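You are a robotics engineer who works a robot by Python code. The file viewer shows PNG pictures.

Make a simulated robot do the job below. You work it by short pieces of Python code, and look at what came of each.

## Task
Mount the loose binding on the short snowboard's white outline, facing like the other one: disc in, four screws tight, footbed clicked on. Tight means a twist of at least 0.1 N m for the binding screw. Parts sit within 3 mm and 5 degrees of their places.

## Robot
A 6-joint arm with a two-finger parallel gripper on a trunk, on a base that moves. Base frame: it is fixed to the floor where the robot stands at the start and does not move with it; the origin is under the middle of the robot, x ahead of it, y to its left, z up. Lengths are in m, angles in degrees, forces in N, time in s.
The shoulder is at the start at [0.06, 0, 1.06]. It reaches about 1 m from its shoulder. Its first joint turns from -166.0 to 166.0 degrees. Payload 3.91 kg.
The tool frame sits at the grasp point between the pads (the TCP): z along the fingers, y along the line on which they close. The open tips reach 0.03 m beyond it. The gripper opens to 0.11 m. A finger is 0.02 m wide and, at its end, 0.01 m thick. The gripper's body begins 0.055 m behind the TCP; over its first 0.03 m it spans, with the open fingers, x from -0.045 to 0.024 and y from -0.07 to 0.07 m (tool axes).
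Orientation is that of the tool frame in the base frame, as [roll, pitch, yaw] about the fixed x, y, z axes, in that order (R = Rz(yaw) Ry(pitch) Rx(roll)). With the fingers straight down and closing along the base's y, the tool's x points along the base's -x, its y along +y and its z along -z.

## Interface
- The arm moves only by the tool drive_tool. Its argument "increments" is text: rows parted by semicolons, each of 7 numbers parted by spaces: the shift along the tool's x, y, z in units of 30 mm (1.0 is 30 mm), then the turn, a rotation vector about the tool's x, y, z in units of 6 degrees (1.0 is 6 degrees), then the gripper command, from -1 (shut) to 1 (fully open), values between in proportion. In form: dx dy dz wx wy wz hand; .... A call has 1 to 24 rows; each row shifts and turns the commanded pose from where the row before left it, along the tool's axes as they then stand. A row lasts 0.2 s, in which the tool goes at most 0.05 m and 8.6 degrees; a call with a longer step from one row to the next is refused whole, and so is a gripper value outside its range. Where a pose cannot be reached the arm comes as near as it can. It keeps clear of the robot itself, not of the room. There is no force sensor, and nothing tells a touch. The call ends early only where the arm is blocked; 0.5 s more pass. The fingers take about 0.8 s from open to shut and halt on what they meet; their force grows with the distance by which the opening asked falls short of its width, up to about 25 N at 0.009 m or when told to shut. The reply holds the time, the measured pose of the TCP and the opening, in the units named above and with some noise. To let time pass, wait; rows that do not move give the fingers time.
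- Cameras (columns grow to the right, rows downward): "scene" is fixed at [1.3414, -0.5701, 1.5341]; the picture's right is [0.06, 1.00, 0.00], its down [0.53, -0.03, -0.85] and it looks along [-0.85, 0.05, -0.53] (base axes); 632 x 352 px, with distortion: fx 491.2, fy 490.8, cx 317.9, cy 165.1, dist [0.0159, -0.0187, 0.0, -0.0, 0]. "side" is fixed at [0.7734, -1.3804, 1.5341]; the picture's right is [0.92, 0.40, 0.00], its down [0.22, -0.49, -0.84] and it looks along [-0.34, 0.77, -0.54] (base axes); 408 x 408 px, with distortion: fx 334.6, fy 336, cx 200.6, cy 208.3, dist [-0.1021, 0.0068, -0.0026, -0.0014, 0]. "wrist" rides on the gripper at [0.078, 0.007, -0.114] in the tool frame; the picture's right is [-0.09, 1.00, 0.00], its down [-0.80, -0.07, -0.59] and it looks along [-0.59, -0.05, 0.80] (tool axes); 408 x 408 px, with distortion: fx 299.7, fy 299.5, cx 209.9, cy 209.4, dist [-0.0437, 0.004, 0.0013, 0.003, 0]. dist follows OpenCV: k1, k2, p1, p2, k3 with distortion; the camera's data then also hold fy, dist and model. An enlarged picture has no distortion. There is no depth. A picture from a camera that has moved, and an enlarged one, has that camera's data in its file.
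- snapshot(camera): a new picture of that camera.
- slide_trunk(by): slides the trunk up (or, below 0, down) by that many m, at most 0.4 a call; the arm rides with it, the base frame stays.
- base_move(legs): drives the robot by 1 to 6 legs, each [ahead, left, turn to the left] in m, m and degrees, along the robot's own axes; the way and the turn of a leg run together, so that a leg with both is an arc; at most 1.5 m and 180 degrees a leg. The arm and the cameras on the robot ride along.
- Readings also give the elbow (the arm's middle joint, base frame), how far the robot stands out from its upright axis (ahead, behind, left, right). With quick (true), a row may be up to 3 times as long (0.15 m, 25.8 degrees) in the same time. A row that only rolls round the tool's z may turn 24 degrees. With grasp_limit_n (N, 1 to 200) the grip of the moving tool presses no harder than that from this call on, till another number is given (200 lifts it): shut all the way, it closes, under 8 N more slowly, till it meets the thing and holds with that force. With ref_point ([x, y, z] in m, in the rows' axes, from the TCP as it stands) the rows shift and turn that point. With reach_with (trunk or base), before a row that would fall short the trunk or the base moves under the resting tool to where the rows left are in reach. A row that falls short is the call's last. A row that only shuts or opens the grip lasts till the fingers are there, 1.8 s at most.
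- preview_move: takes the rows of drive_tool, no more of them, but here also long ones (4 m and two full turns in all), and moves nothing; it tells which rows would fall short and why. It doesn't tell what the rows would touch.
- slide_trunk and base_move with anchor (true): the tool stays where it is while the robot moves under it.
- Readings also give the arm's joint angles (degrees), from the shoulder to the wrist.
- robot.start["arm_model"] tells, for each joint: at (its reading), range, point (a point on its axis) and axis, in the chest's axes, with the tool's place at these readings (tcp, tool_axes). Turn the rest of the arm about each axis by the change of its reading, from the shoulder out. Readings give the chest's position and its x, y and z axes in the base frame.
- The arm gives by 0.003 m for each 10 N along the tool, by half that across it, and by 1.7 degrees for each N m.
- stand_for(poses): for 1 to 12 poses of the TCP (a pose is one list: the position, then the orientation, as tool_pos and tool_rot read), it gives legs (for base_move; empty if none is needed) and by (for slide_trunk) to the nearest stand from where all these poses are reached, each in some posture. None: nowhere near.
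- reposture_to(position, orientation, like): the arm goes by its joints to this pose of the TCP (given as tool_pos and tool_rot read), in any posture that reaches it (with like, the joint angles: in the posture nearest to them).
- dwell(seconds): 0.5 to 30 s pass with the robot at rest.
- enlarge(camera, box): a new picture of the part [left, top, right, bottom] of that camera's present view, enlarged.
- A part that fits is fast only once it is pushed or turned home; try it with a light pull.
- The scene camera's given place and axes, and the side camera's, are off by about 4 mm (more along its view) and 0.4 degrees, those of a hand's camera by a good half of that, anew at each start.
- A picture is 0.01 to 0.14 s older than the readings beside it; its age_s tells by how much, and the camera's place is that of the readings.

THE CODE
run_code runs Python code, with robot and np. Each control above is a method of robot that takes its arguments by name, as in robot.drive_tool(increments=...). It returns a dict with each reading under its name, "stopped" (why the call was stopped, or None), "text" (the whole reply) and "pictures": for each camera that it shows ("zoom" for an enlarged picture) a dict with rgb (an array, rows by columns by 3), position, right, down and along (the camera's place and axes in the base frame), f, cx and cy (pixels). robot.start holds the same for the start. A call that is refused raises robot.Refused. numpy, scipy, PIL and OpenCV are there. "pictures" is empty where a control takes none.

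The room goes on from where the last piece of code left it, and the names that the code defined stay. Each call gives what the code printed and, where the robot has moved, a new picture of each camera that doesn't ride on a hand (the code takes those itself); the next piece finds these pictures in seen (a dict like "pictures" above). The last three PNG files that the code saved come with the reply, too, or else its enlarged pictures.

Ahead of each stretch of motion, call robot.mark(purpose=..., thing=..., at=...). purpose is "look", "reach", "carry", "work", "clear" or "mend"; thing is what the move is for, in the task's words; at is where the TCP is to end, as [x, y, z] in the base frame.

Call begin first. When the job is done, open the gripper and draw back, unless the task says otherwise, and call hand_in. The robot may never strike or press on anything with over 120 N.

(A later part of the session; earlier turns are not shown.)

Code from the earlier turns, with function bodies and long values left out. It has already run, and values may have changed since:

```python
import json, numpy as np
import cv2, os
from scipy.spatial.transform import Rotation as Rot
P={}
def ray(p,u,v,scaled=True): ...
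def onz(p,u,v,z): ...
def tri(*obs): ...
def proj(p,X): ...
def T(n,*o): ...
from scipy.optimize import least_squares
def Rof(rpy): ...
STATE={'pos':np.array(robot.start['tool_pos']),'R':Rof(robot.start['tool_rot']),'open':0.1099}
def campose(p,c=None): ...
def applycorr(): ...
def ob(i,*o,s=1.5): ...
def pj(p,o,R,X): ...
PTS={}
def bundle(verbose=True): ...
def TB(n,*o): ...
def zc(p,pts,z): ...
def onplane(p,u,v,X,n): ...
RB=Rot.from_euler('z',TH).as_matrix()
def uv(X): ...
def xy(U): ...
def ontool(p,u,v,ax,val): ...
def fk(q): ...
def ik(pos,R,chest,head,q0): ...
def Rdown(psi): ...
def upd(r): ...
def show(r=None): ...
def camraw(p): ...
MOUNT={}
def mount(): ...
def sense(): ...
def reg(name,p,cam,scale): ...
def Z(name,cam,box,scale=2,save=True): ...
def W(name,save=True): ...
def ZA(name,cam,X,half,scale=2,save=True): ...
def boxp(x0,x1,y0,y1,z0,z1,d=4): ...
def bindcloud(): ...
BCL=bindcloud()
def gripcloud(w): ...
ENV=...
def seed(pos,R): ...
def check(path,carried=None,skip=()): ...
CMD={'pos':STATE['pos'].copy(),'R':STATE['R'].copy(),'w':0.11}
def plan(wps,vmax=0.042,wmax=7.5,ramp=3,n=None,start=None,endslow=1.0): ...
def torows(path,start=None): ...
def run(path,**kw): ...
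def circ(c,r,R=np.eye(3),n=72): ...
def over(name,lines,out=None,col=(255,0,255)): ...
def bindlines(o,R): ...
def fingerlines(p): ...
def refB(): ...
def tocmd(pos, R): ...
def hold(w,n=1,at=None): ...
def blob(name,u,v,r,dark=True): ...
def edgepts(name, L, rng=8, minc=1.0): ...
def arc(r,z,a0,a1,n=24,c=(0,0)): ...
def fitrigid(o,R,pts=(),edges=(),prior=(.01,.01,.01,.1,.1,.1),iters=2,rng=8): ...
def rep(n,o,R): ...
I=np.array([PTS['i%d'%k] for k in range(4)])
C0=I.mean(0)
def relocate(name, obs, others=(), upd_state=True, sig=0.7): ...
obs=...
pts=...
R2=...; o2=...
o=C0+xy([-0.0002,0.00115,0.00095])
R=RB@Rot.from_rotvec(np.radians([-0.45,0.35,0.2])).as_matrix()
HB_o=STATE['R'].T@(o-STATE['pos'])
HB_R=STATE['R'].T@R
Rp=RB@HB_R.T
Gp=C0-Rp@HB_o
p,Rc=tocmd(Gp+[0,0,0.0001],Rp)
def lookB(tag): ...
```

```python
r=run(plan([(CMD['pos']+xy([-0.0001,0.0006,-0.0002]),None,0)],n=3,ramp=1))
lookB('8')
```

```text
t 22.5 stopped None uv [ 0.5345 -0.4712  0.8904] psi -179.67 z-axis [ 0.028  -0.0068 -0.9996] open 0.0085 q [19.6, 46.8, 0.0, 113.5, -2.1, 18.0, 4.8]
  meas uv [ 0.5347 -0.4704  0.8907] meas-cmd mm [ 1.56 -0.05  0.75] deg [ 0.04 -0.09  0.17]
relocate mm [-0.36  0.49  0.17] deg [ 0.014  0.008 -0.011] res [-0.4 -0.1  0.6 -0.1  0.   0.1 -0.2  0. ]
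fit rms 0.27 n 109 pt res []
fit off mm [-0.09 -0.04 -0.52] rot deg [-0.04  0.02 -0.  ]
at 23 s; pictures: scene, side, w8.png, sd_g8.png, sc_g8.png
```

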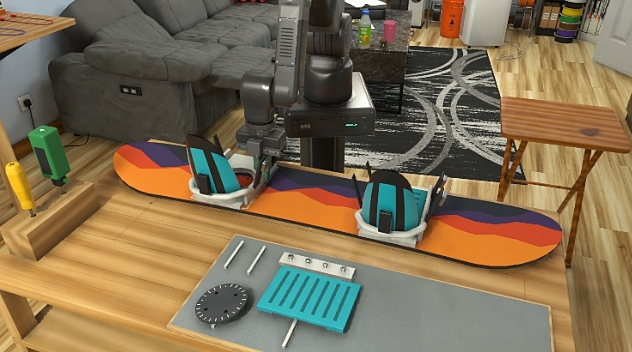

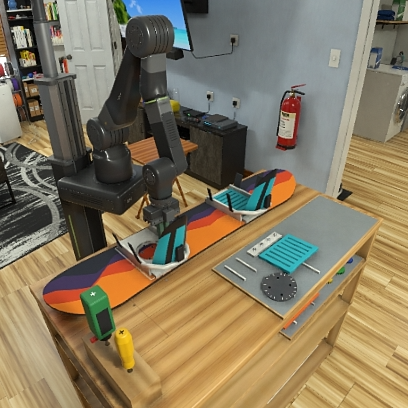

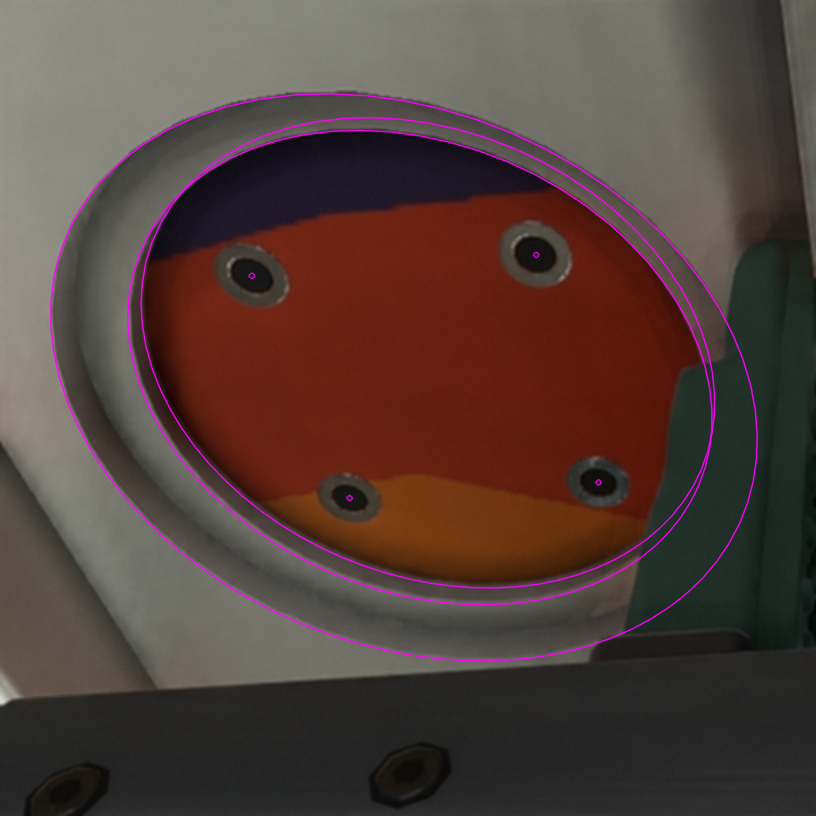

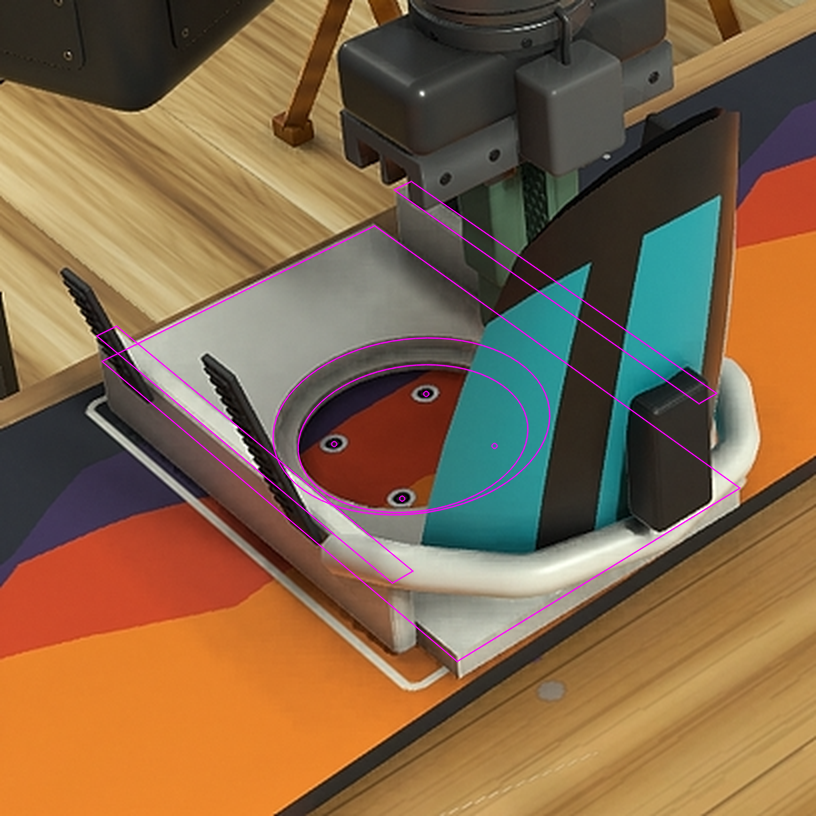

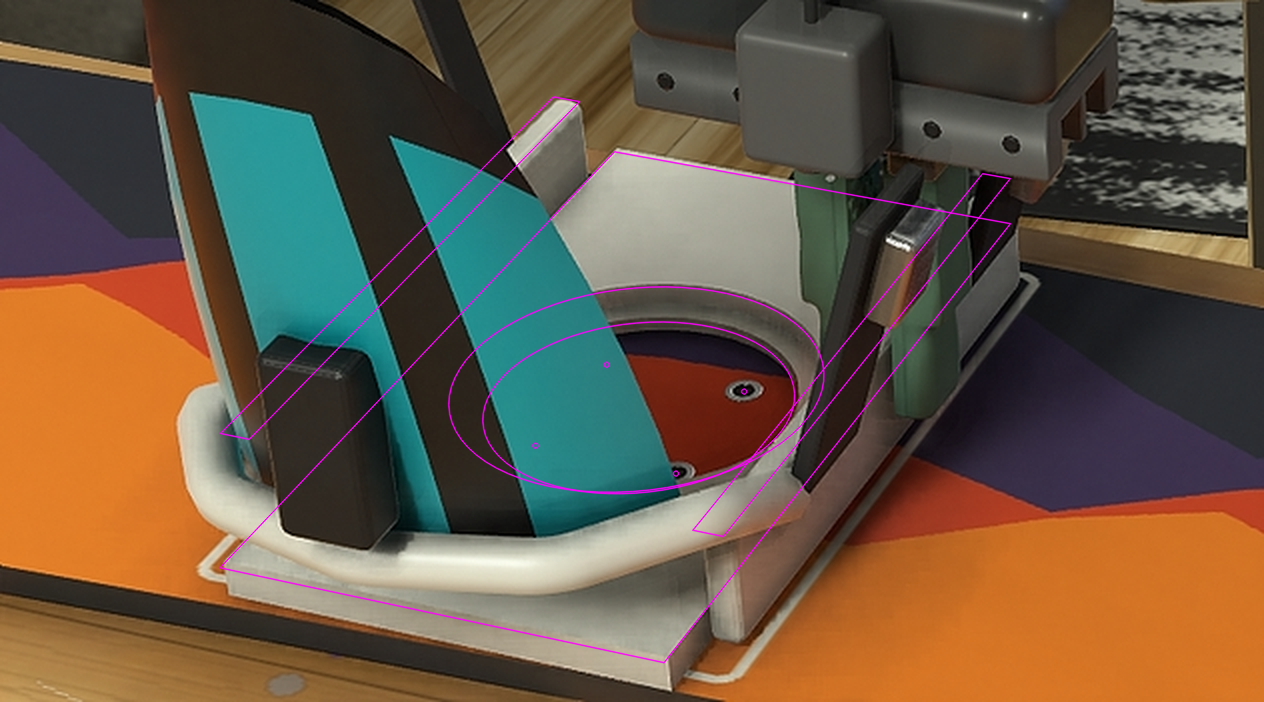

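```python
ENV['new']=BCL@RB.T+C0
def discframe():
    D=np.array([PTS['d%d'%k] for k in range(4)]); dx=D[2]+D[3]-D[0]-D[1]; dy=D[1]+D[2]-D[0]-D[3]; n=np.cross(dx,dy); n/=np.linalg.norm(n)
    x=dx/np.linalg.norm(dx)+np.cross(dy/np.linalg.norm(dy),n); x/=np.linalg.norm(x); return D.mean(0),np.array([x,np.cross(n,x),n]).T
DC,DR=discframe(); print(uv(DC),np.degrees(Rot.from_matrix(RB.T@DR).as_rotvec()))
Rd=DR@RB.T@Rdown(-90); Gd=DC+DR[:,2]*(0.030-0.0035)
p0=CMD['pos']; R0=CMD['R']
pathA=hold(0.028,1)+plan([(p0+[0,0,0.04],R0,0.028)],vmax=0.025,ramp=1.5,start=(p0,R0,0.028))
pathB=plan([(p0+[0,0,0.035],R0,0.028),(xy([0.54,-0.425,0.96]),Rdown(-178),0.028),(xy([0.62,-0.365,0.985]),Rdown(-155),0.05),(xy([0.80,-0.365,0.975]),Rdown(-108),0.095),(Gd+DR[:,2]*0.04,Rd,0.108)],vmax=0.042,ramp=2.5,start=(p0,R0,0.028))
path=hold(0.028,1)+pathB; print(len(path)); check(path[3:])
```

```text
[ 0.9247 -0.3758  0.8635] [11.2031 -0.0199  1.4232]
19
clearances {('grip', 'new'): (0.0129, 2), ('grip', 'mounted'): (0.098, 4), ('grip', 'screws'): (0.0793, 12), ('grip', 'fb'): (0.0702, 13), ('grip', 'disc'): (0.0262, 15)} ik err 0.0 q end [ 18.  78.   0.  22.  11.  79. -89.]
at 23 s; pictures: none, as the robot has not moved
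```

```python
robot.mark(purpose='clear',thing='loose binding',at=list(p0+[0,0,0.035]))
r=run(hold(0.028,1))
robot.mark(purpose='reach',thing='disc',at=list(Gd))
r=run(pathB)
W('w9',False); Z('w9z','wrist',[110,30,330,250]); ZA('sc_9','scene',DC+[0,0,0.015],60); ZA('sd_9','side',DC+[0,0,0.015],36)
def disclines(o,R):
    return [circ(o,.047,R)]+[circ(o+R@np.array([a,b,0])*.02,.0035,R,24) for a in(-1,1) for b in(-1,1)]
for n in('w9z','sc_9','sd_9'): over(n,disclines(DC,DR)+fingerlines(n))
```

```text
t 24.1 stopped None uv [ 0.5336 -0.4698  0.8894] psi -179.77 z-axis [ 0.0262 -0.0104 -0.9996] open 0.0278 q [19.6, 47.0, 0.0, 113.4, -2.0, 18.0, 4.7]
  meas uv [ 0.5333 -0.469   0.89  ] meas-cmd mm [0.22 1.35 0.02] deg [0.01 0.02 0.19]
t 28.2 stopped None uv [ 0.9251 -0.3864  0.93  ] psi -88.67 z-axis [-0.0027  0.1891 -0.982 ] open 0.1056 q [18.1, 77.7, 0.0, 22.9, 11.2, 78.8, -89.0]
  meas uv [ 0.9256 -0.3865  0.9306] meas-cmd mm [0.82 2.21 1.86] deg [-0.23  0.06  0.07]
at 28 s; pictures: scene, side, w9z.png, sc_9.png, sd_9.png
```

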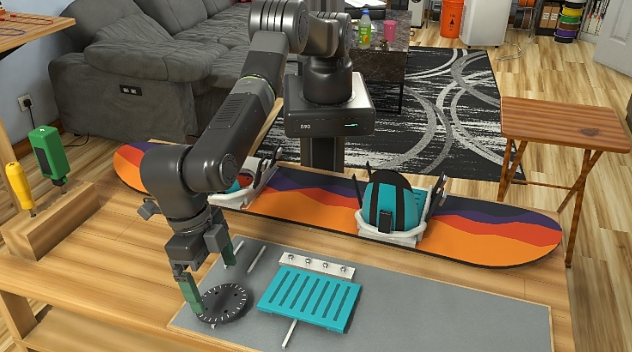

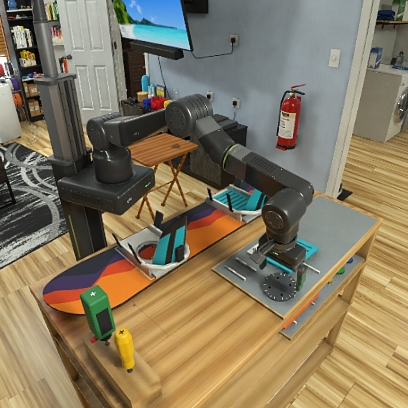

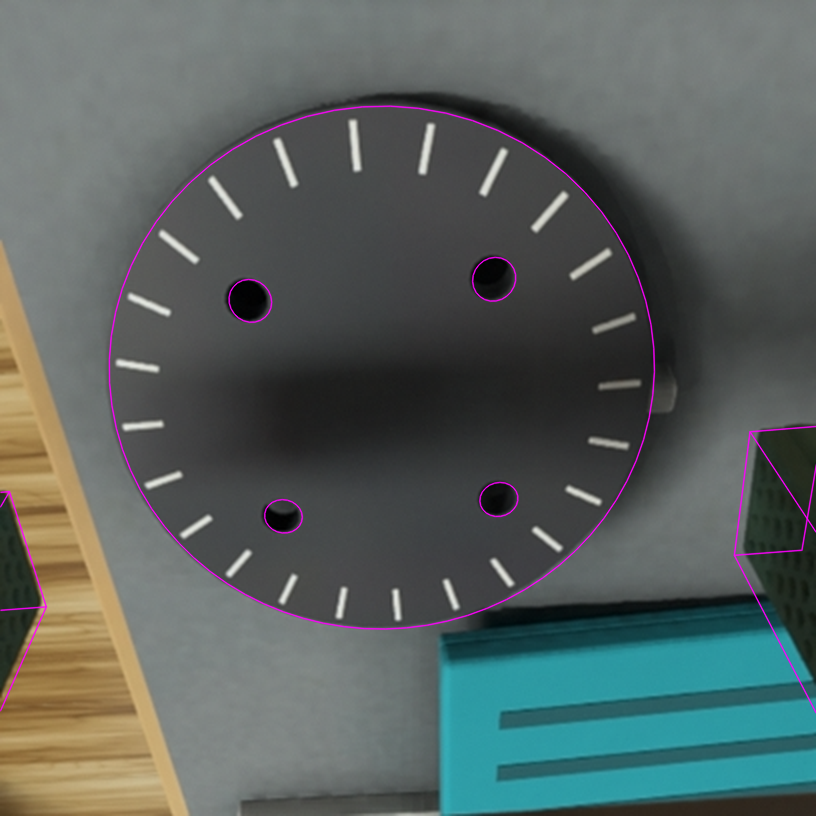

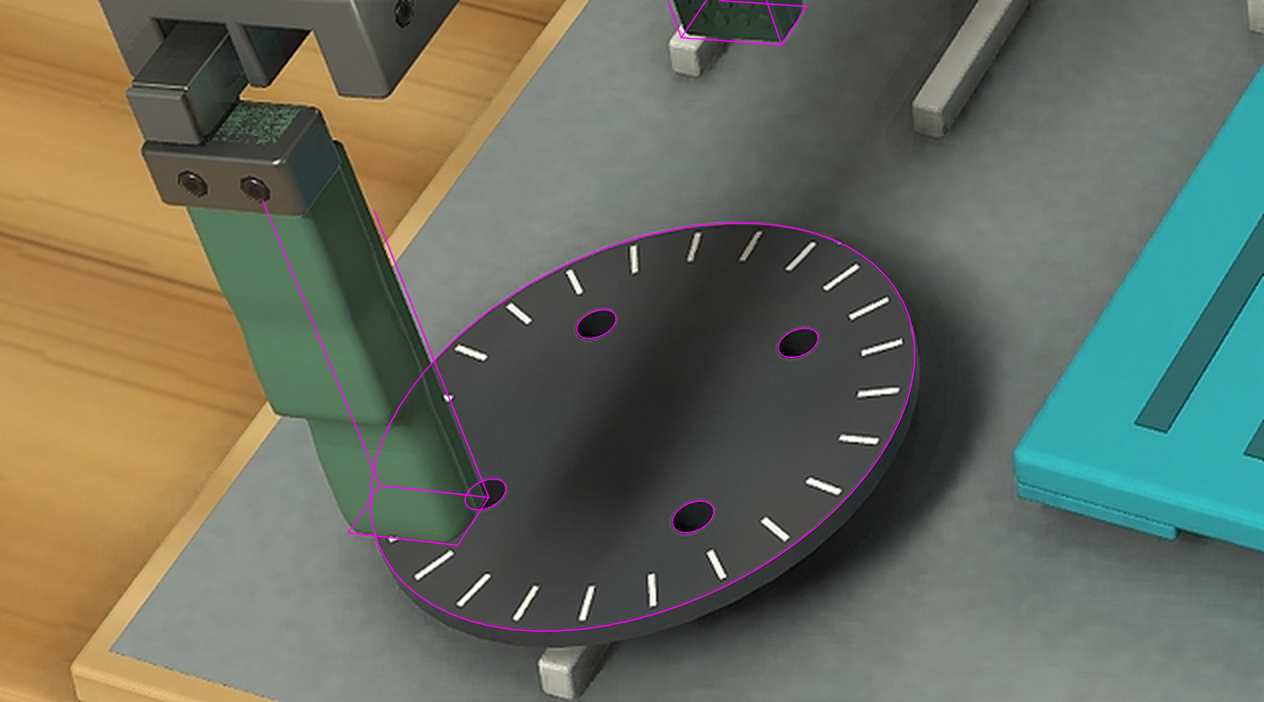

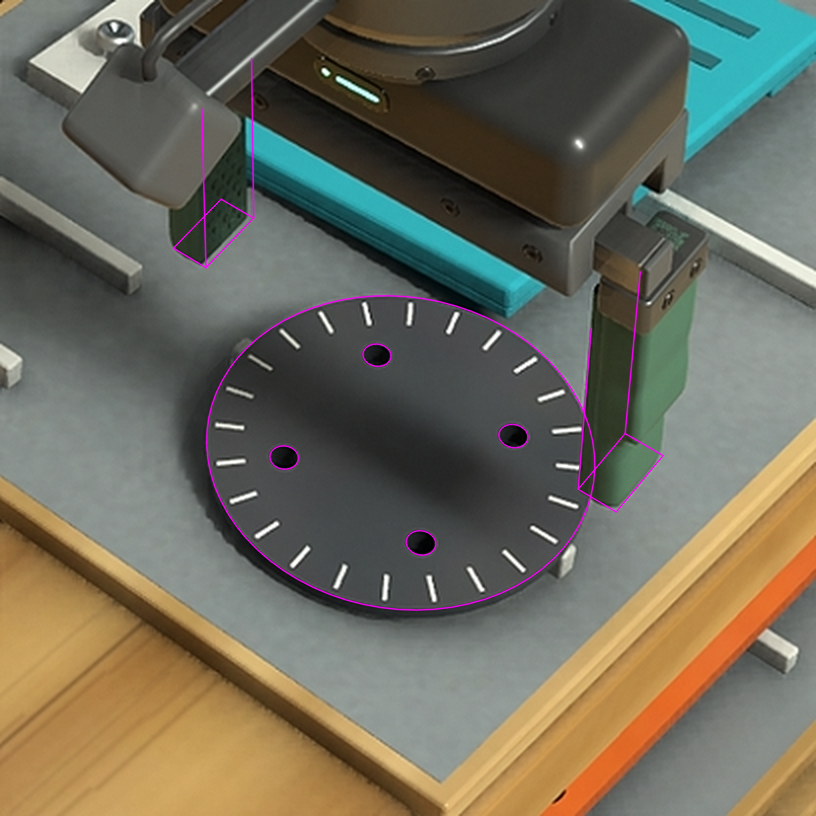

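```python
for k,(a,b) in enumerate([(493,278),(498,499),(283,516),(249,300)]): ob('d%d'%k,('w9z',a,b),s=2)
p,Rc=tocmd(Gd,Rd)
r=run(plan([(p,Rc,0.106)],vmax=0.015,ramp=1.5,endslow=1.5))
print('disc in tool',STATE['R'].T@(DC-STATE['pos']))
Z('w10z','wrist',[50,50,370,370]); ZA('sc_10','scene',DC+[0,0,0.0],55); ZA('sd_10','side',DC+[0,0,0.0],34)
for n in('w10z','sc_10','sd_10'): over(n,disclines(DC,DR)+fingerlines(n))
```

```text
t 29.7 stopped None uv [ 0.9239 -0.3823  0.8893] psi -88.57 z-axis [-0.0031  0.1942 -0.981 ] open 0.1056 q [17.8, 80.7, 0.0, 23.1, 11.5, 75.6, -89.4]
  meas uv [ 0.9243 -0.3827  0.8895] meas-cmd mm [0.37 0.4  1.87] deg [-0.25  0.21  0.08]
disc in tool [-0.0018 -0.0006  0.0269]
at 30 s; pictures: scene, side, w10z.png, sc_10.png, sd_10.png
```

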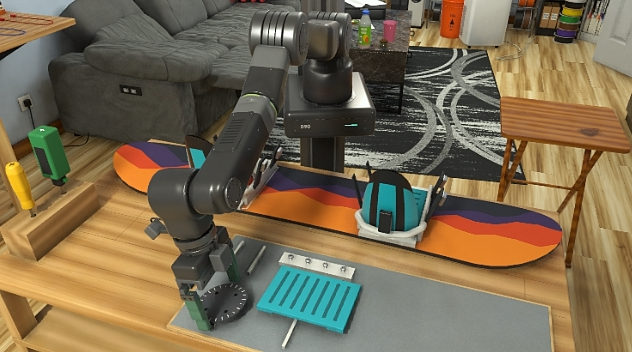

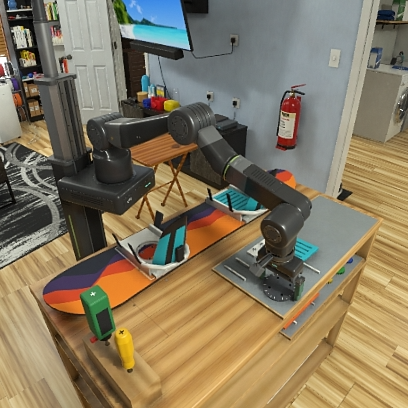

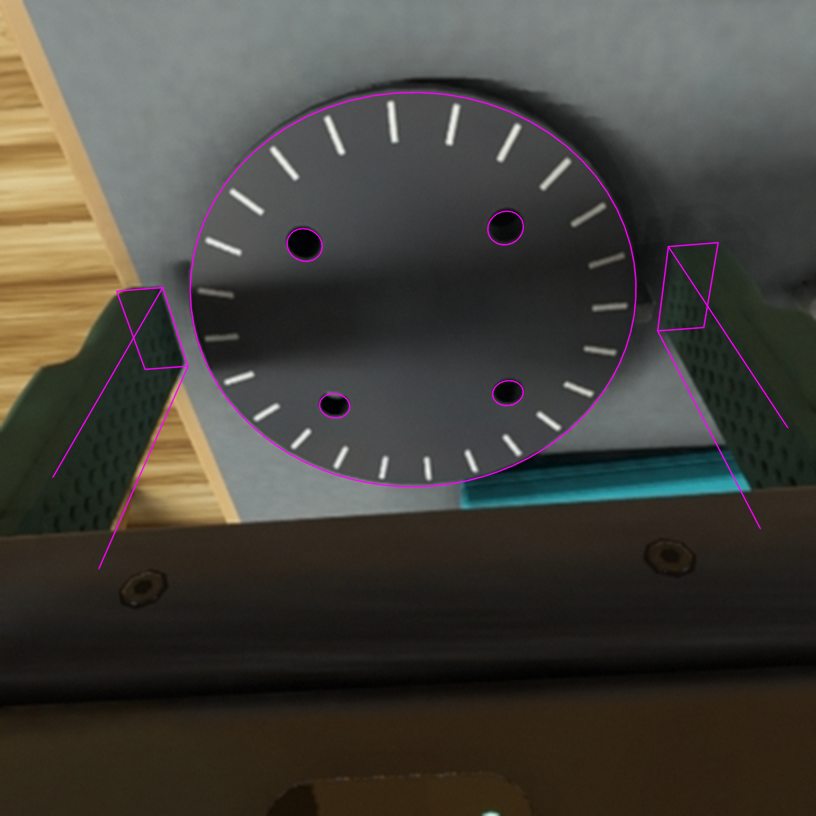

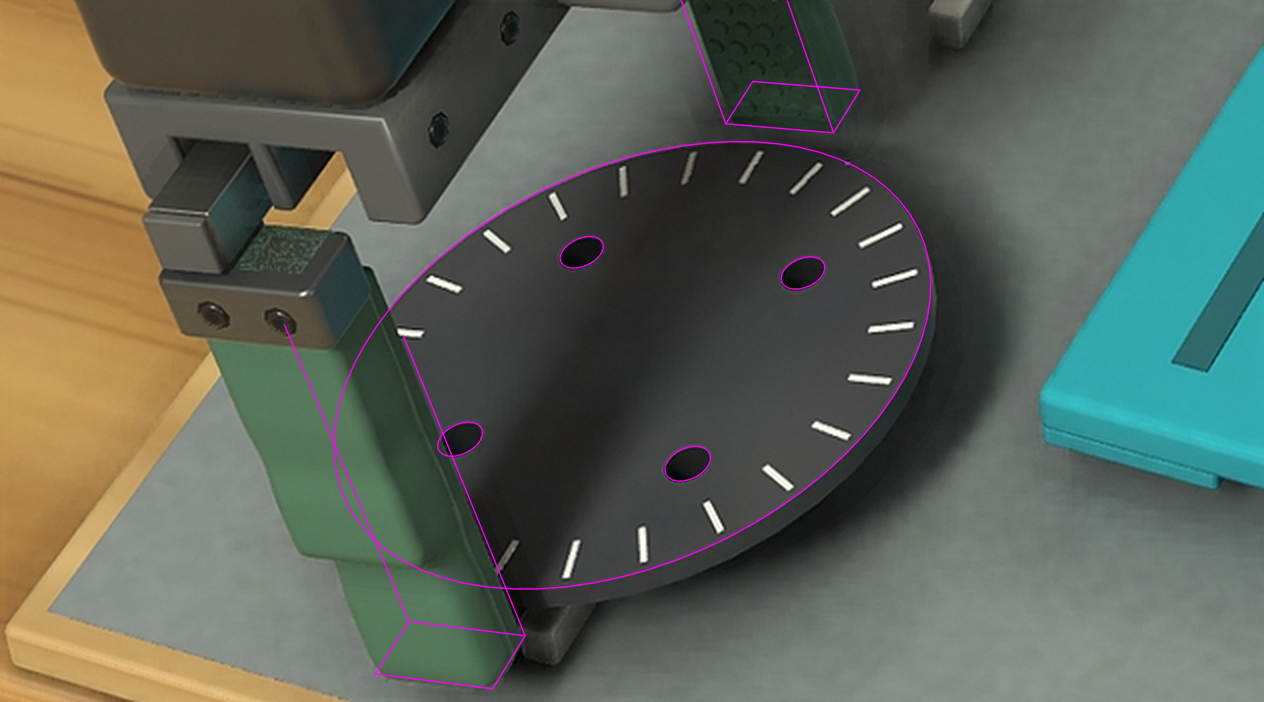

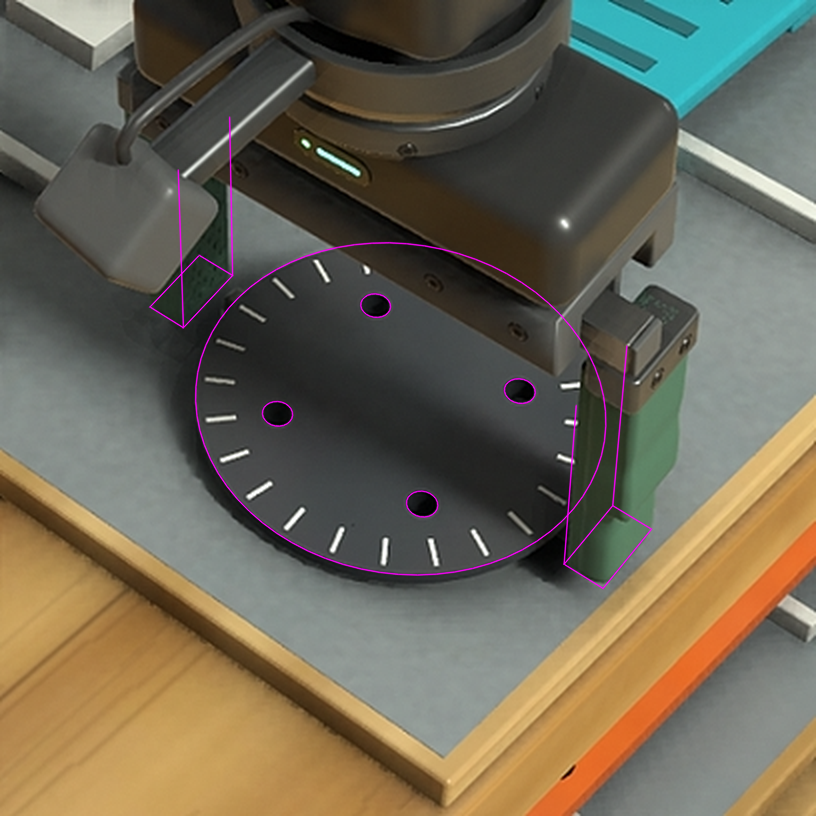

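```python
q=(CMD['pos']+STATE['R']@np.array([-0.0008,0,0.0004]),CMD['R'],0.106)
r=run([q]+hold(0.0,2,q),grasp_limit_n=18)
print('disc in tool',STATE['R'].T@(DC-STATE['pos']))
robot.mark(purpose='carry',thing='disc',at=list(C0+[0,0,0.04]))
r=run(plan([(CMD['pos']+xy([-0.005,-0.004,0.035]),None,0)],vmax=0.015,ramp=1.5))
Z('w11z','wrist',[100,60,320,280]); ZA('sc_11','scene',STATE['pos']+[0,0,-0.03],55); ZA('sd_11','side',STATE['pos']+[0,0,-0.03],34)
```

```text
t 31.0 stopped None uv [ 0.924  -0.382   0.8891] psi -88.67 z-axis [ 0.0007  0.196  -0.9806] open 0.0931 q [17.8, 80.7, 0.0, 23.1, 11.6, 75.5, -89.5]
  meas uv [ 0.9246 -0.3834  0.8891] meas-cmd mm [ 0.7  -1.14  1.72] deg [-0.07  0.07  0.11]
disc in tool [-0.0024 -0.0002  0.0266]
t 32.2 stopped None uv [ 0.9189 -0.3863  0.9237] psi -88.67 z-axis [ 0.0007  0.196  -0.9806] open 0.0931 q [18.1, 76.8, 0.0, 25.8, 11.6, 76.7, -89.5]
  meas uv [ 0.9193 -0.3863  0.9243] meas-cmd mm [0.42 0.02 1.85] deg [-0.15  0.05  0.11]
at 32 s; pictures: scene, side, w11z.png, sc_11.png, sd_11.png
```

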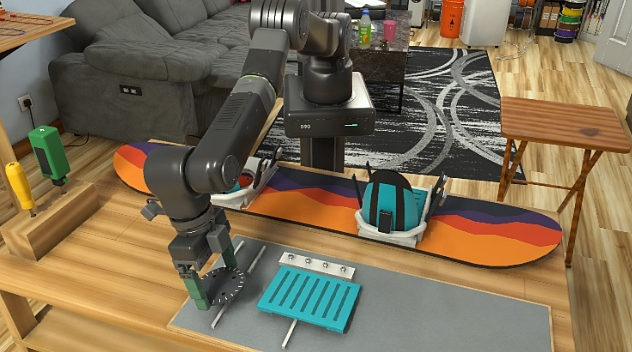

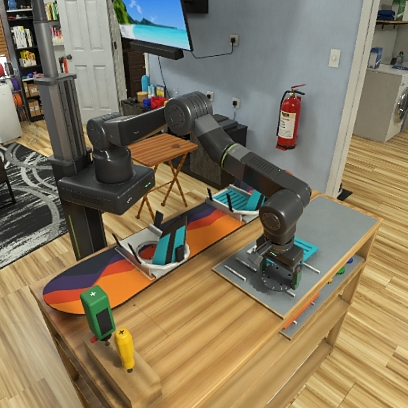

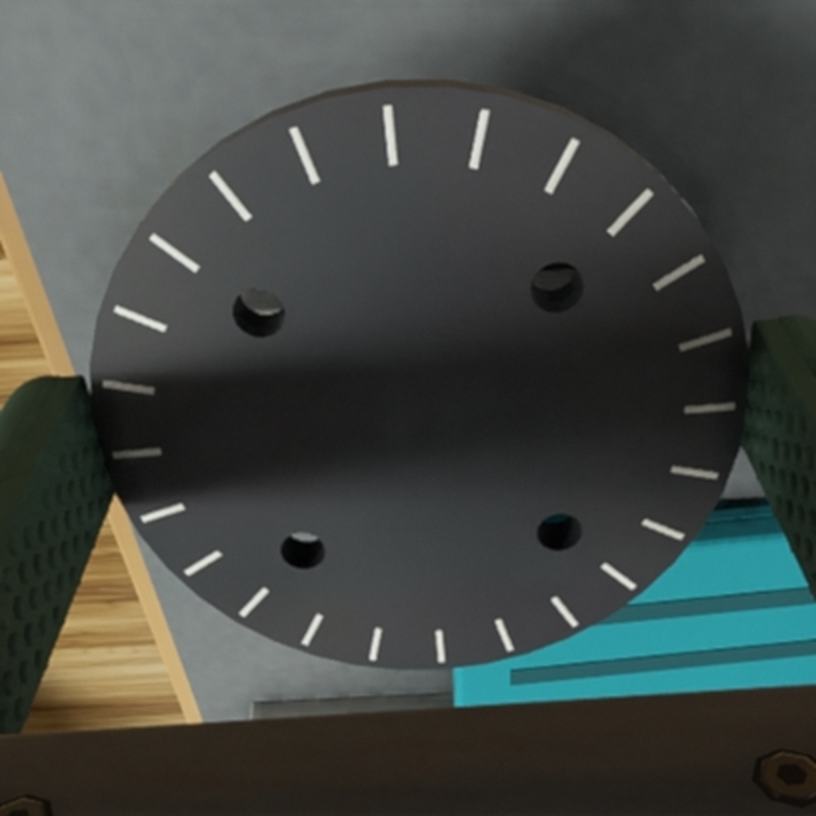

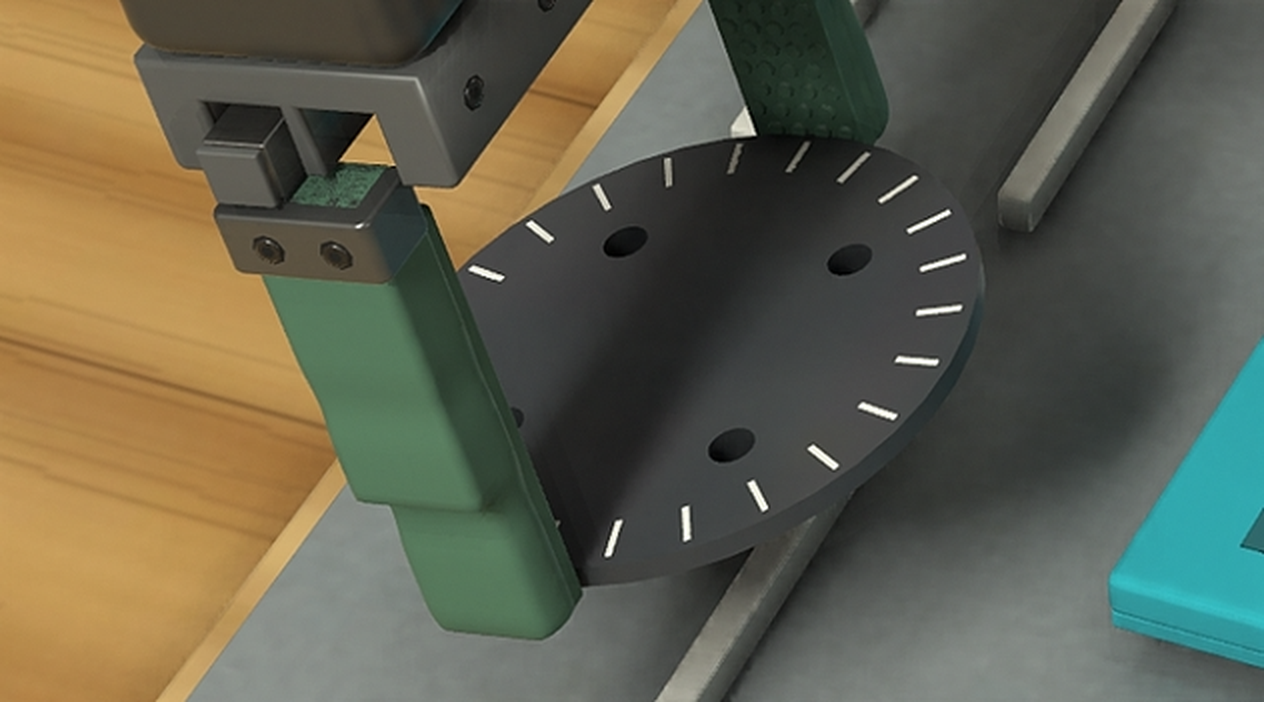

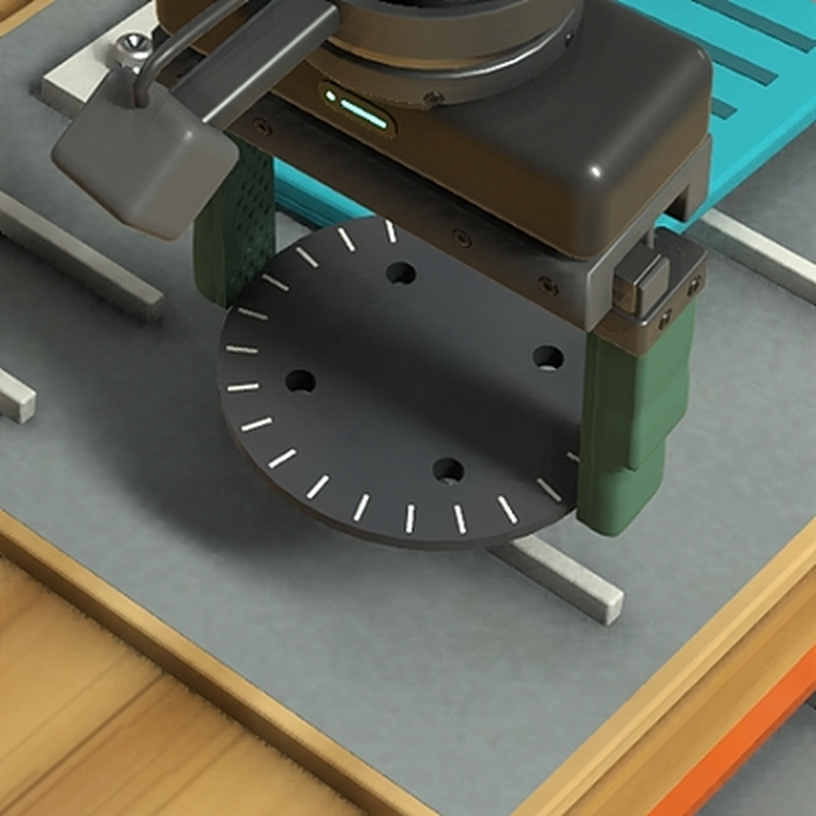

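```python
def tickpts(name,o,R,r=42.0,ph=0.0,rad=30,ks=range(24)):
    p=P[name]; g=p['big'].astype(float).mean(2); out=[]
    for k in ks:
        a=np.radians(15*k+ph); X=np.array([r*np.cos(a),r*np.sin(a),0]); 
        poly=np.array([proj(p,o+R@np.array([rr*np.cos(a+da),rr*np.sin(a+da),0])/1000) for rr,da in((36.5,-.075),(46.6,-.06),(46.6,.06),(36.5,.075))])
        if poly.min()<0 or poly[:,0].max()>=g.shape[1] or poly[:,1].max()>=g.shape[0]: continue
        m=np.zeros(g.shape,np.uint8); cv2.fillPoly(m,[poly.round().astype(np.int32)],1); m=m>0
        lo,hi=np.median(g[m]),np.percentile(g[m],97)
        if hi-lo<15: continue
        k_=m&(g>(lo+hi)/2); yy,xx=np.nonzero(k_); out.append((name,xx.mean(),yy.mean(),tuple(X)))
    return out
Z('w11z','wrist',[100,60,320,280],save=False)
for n in('w10z','sd_10','sc_10'):
    tk=tickpts(n,DC,DR); Q=np.array([DR.T@(onplane(n,u,v,DC,DR[:,2])-DC)*1000 for _,u,v,X in tk]); Xs=np.array([t[3] for t in tk])
    print(n,len(tk),np.median(np.linalg.norm(Q,axis=1)).round(2),np.median(np.degrees(np.arctan2(np.cross(Xs,Q)[:,2],(Xs*Q).sum(1)))).round(2))
HD_o=np.array([-0.002,0,0.0266]); HD_R=Rd.T@DR
o=STATE['pos']+STATE['R']@HD_o; R=STATE['R']@HD_R
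tk=tickpts('w11z',o,R); 
o,R=fitrigid(o,R,tk,[],iters=1); tk=tickpts('w11z',o,R); o,R=fitrigid(o,R,tk,[],iters=1)
HD_o=STATE['R'].T@(o-STATE['pos']); HD_R=STATE['R'].T@R; print(HD_o*1000,np.degrees(Rot.from_matrix(HD_R@(Rd.T@DR).T).as_rotvec()))
for n in('w11z','sc_11','sd_11'): over(n,disclines(o,R))
ENV.pop('disc')
LOADD=np.vstack([circ([0,0,z],r_) for z,r_ in((0,.047),(-.004,.047),(-.008,.04))])@HD_R.T+HD_o
Rp=RB@HD_R.T; Gp=C0+[0,0,0.0135]-Rp@HD_o; print(uv(Gp))
path=plan([(xy([0.84,-0.372,0.985]),Rot.from_matrix([Rd,Rp]).mean().as_matrix(),0),(xy([0.66,-0.375,1.02]),Rp,0),(xy([0.565,-0.45,1.02]),Rp,0),(Gp+[0,0,0.09],Rp,0),(Gp+[0,0,0.016],Rp,0)],vmax=0.038,ramp=3); print(len(path)); check(path,LOADD); check([(Gp,Rp,0.1)],LOADD)
```

```text
w10z 24 41.61 0.04
sd_10 23 41.45 -0.08
sc_10 23 41.53 -0.1
fit rms 0.54 n 54 pt res [-3.2 -0.  -0.1 -0.3 -0.1 -0.2 -0.2  0.  -0.1 -0.1 -0.1 -0.1 -0.1 -0.
  0.1  0.1  0.1  0.   0.2 -0.1  0.2 -0.2  0.2 -0.2  1.  -0.2 -0.3 -0.1
 -0.6  0.2 -0.2  0.4 -0.1  0.3  0.  -0.1  0.   0.1  0.1 -0.1  0.1 -0.2
 -0.1 -0.4 -0.1 -0.5  4.2  2.2]
fit rms 0.67 n 54 pt res [-3.2 -0.  -0.2 -0.3 -0.1 -0.2 -0.1 -0.  -0.1 -0.1 -0.1 -0.1 -0.1 -0.
  0.1  0.1  0.1  0.   0.2 -0.   0.1 -0.2  0.3 -0.1  1.  -0.2 -0.4 -0.1
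 -0.5  0.2 -0.2  0.4 -0.1  0.3  0.  -0.   0.   0.1  0.1 -0.1  0.1 -0.2
 -0.  -0.4 -0.1 -0.5  5.3  3.7]
[-1.6467  0.207  27.4396] [ 0.057   0.285  -0.0875]
[ 0.5508 -0.5364  0.8895]
19
clearances {('grip', 'fb'): (0.066, 0), ('load', 'screws'): (0.0963, 3), ('load', 'fb'): (0.0416, 0), ('grip', 'screws'): (0.1133, 4), ('grip', 'new'): (0.0169, 18), ('load', 'new'): (0.0115, 18), ('load', 'mounted'): (0.1102, 9)} ik err 0.0 q end [ 30.  46.   0. 107.   1.  27. -98.]
clearances {('grip', 'new'): (0.0009, 0), ('load', 'new'): (0.0006, 0)} ik err 0.0 q end [ 30.  48.   0. 107.   1.  25. -98.]
at 32 s; pictures: w11z.png, sc_11.png, sd_11.png
```

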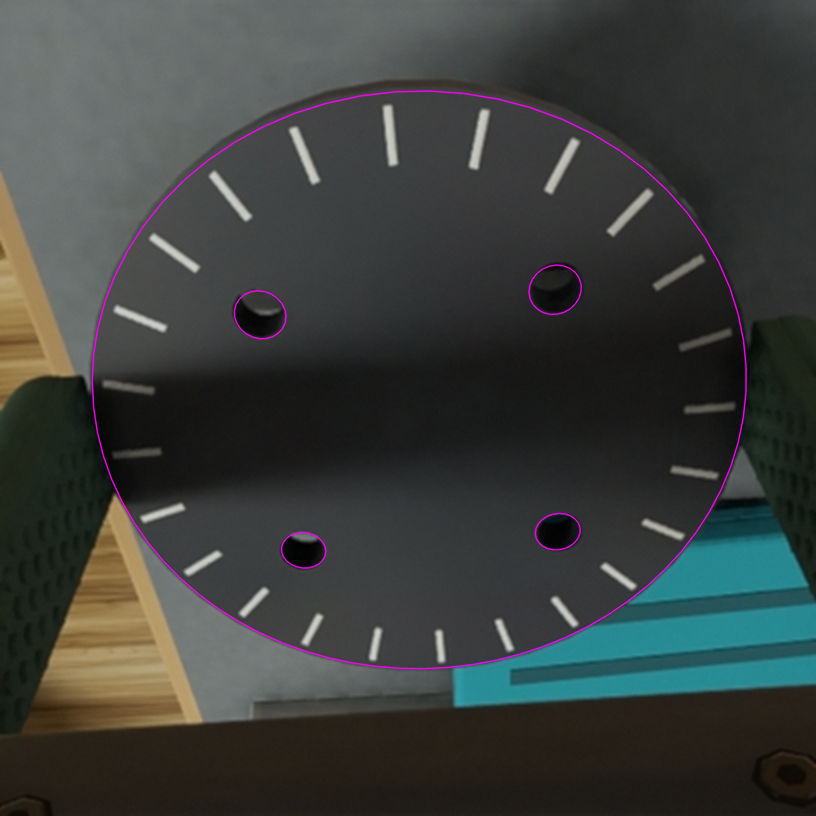

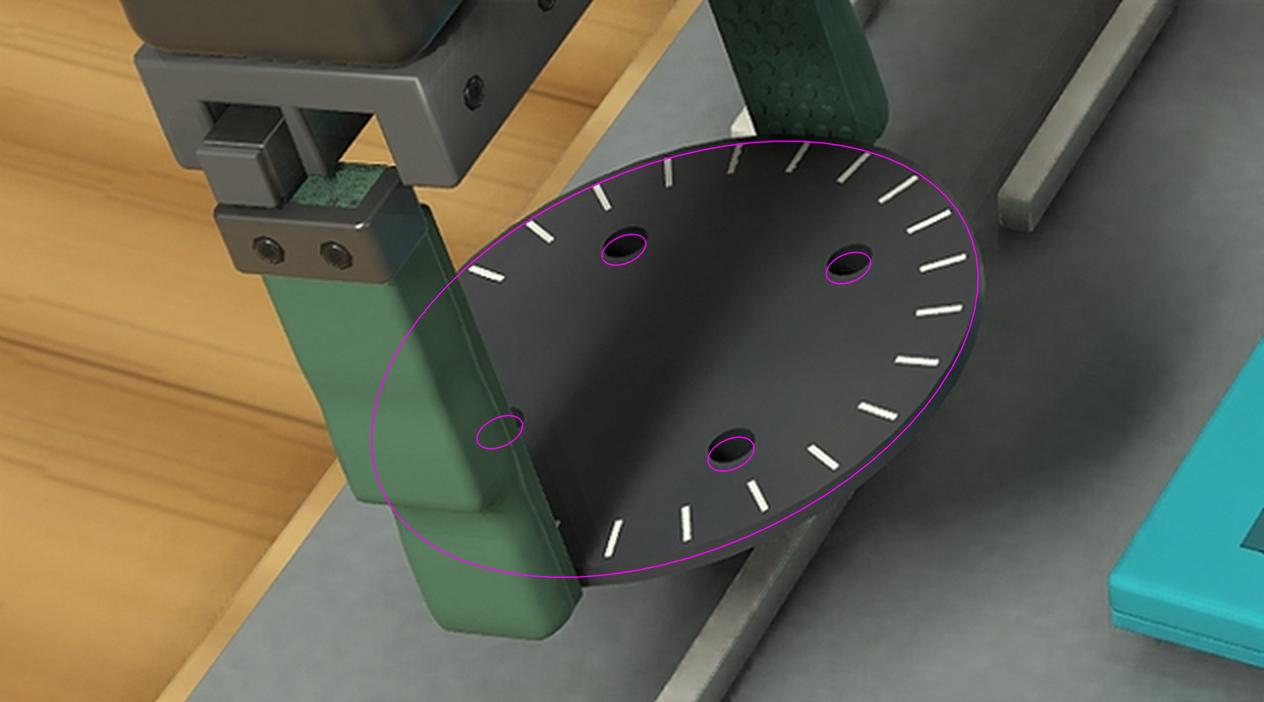

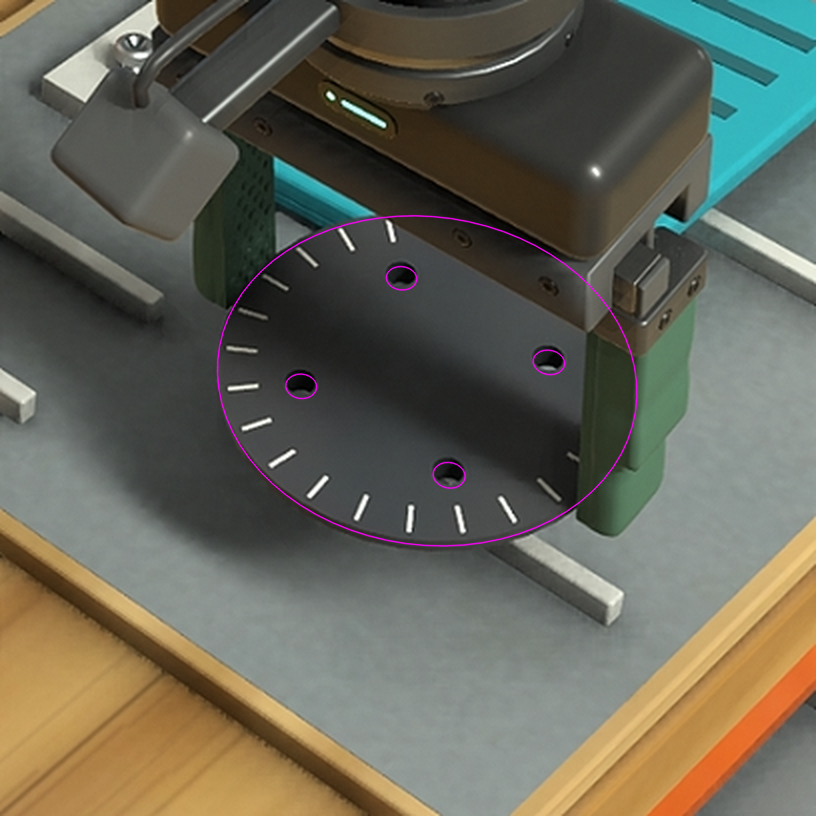

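```python
Z('w11z','wrist',[100,60,320,280],save=False)
tk=[t for t in tickpts('w11z',o,R,r=41.55)]; tk=tk[1:-1]; o,R=fitrigid(o,R,tk,[],iters=1)
HD_o=STATE['R'].T@(o-STATE['pos']); HD_R=STATE['R'].T@R; print(HD_o*1000,np.degrees(Rot.from_matrix(HD_R@(Rd.T@DR).T).as_rotvec()))
Rp=RB@HD_R.T; Gp=C0+[0,0,0.0135]-Rp@HD_o; print(uv(Gp))
pc=Gp-xy([0.001,0.0005,0.0005])
path=plan([(xy([0.84,-0.372,0.985]),Rot.from_matrix([Rd,Rp]).mean().as_matrix(),0),(xy([0.66,-0.375,1.02]),Rp,0),(xy([0.565,-0.45,1.02]),Rp,0),(pc+[0,0,0.09],Rp,0),(pc+[0,0,0.013],Rp,0)],vmax=0.038,ramp=3,endslow=1.4)
r=run(path)
Z('w12z','wrist',[70,0,350,280]); ZA('sc_12','scene',C0+[0,0,0.015],55); ZA('sd_12','side',C0+[0,0,0.015],34)
```

```text
fit rms 0.15 n 50 pt res [-0.2 -0.1 -0.2  0.  -0.2  0.2 -0.1  0.1 -0.  -0.2 -0.  -0.   0.1  0.2
  0.1  0.   0.2 -0.1  0.2 -0.2  0.3 -0.2  1.  -0.2 -0.5 -0.1 -0.5  0.2
 -0.2  0.4 -0.   0.4  0.1 -0.1  0.1  0.2  0.1  0.   0.1 -0.  -0.1 -0.3
 -0.  -0.2]
[-0.7859  0.2743 25.921 ] [ 0.1084  0.3063 -0.0876]
[ 0.5508 -0.5356  0.888 ]
t 36.5 stopped None uv [ 0.5524 -0.5342  0.8993] psi -89.97 z-axis [-0.0035  0.0035 -1.    ] open 0.0931 q [29.8, 46.8, 0.0, 107.0, 0.3, 26.4, -97.5]
  meas uv [ 0.5531 -0.535   0.9006] meas-cmd mm [3.24 1.03 0.1 ] deg [-0.1   0.12  0.15]
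at 37 s; pictures: scene, side, w12z.png, sc_12.png, sd_12.png
```

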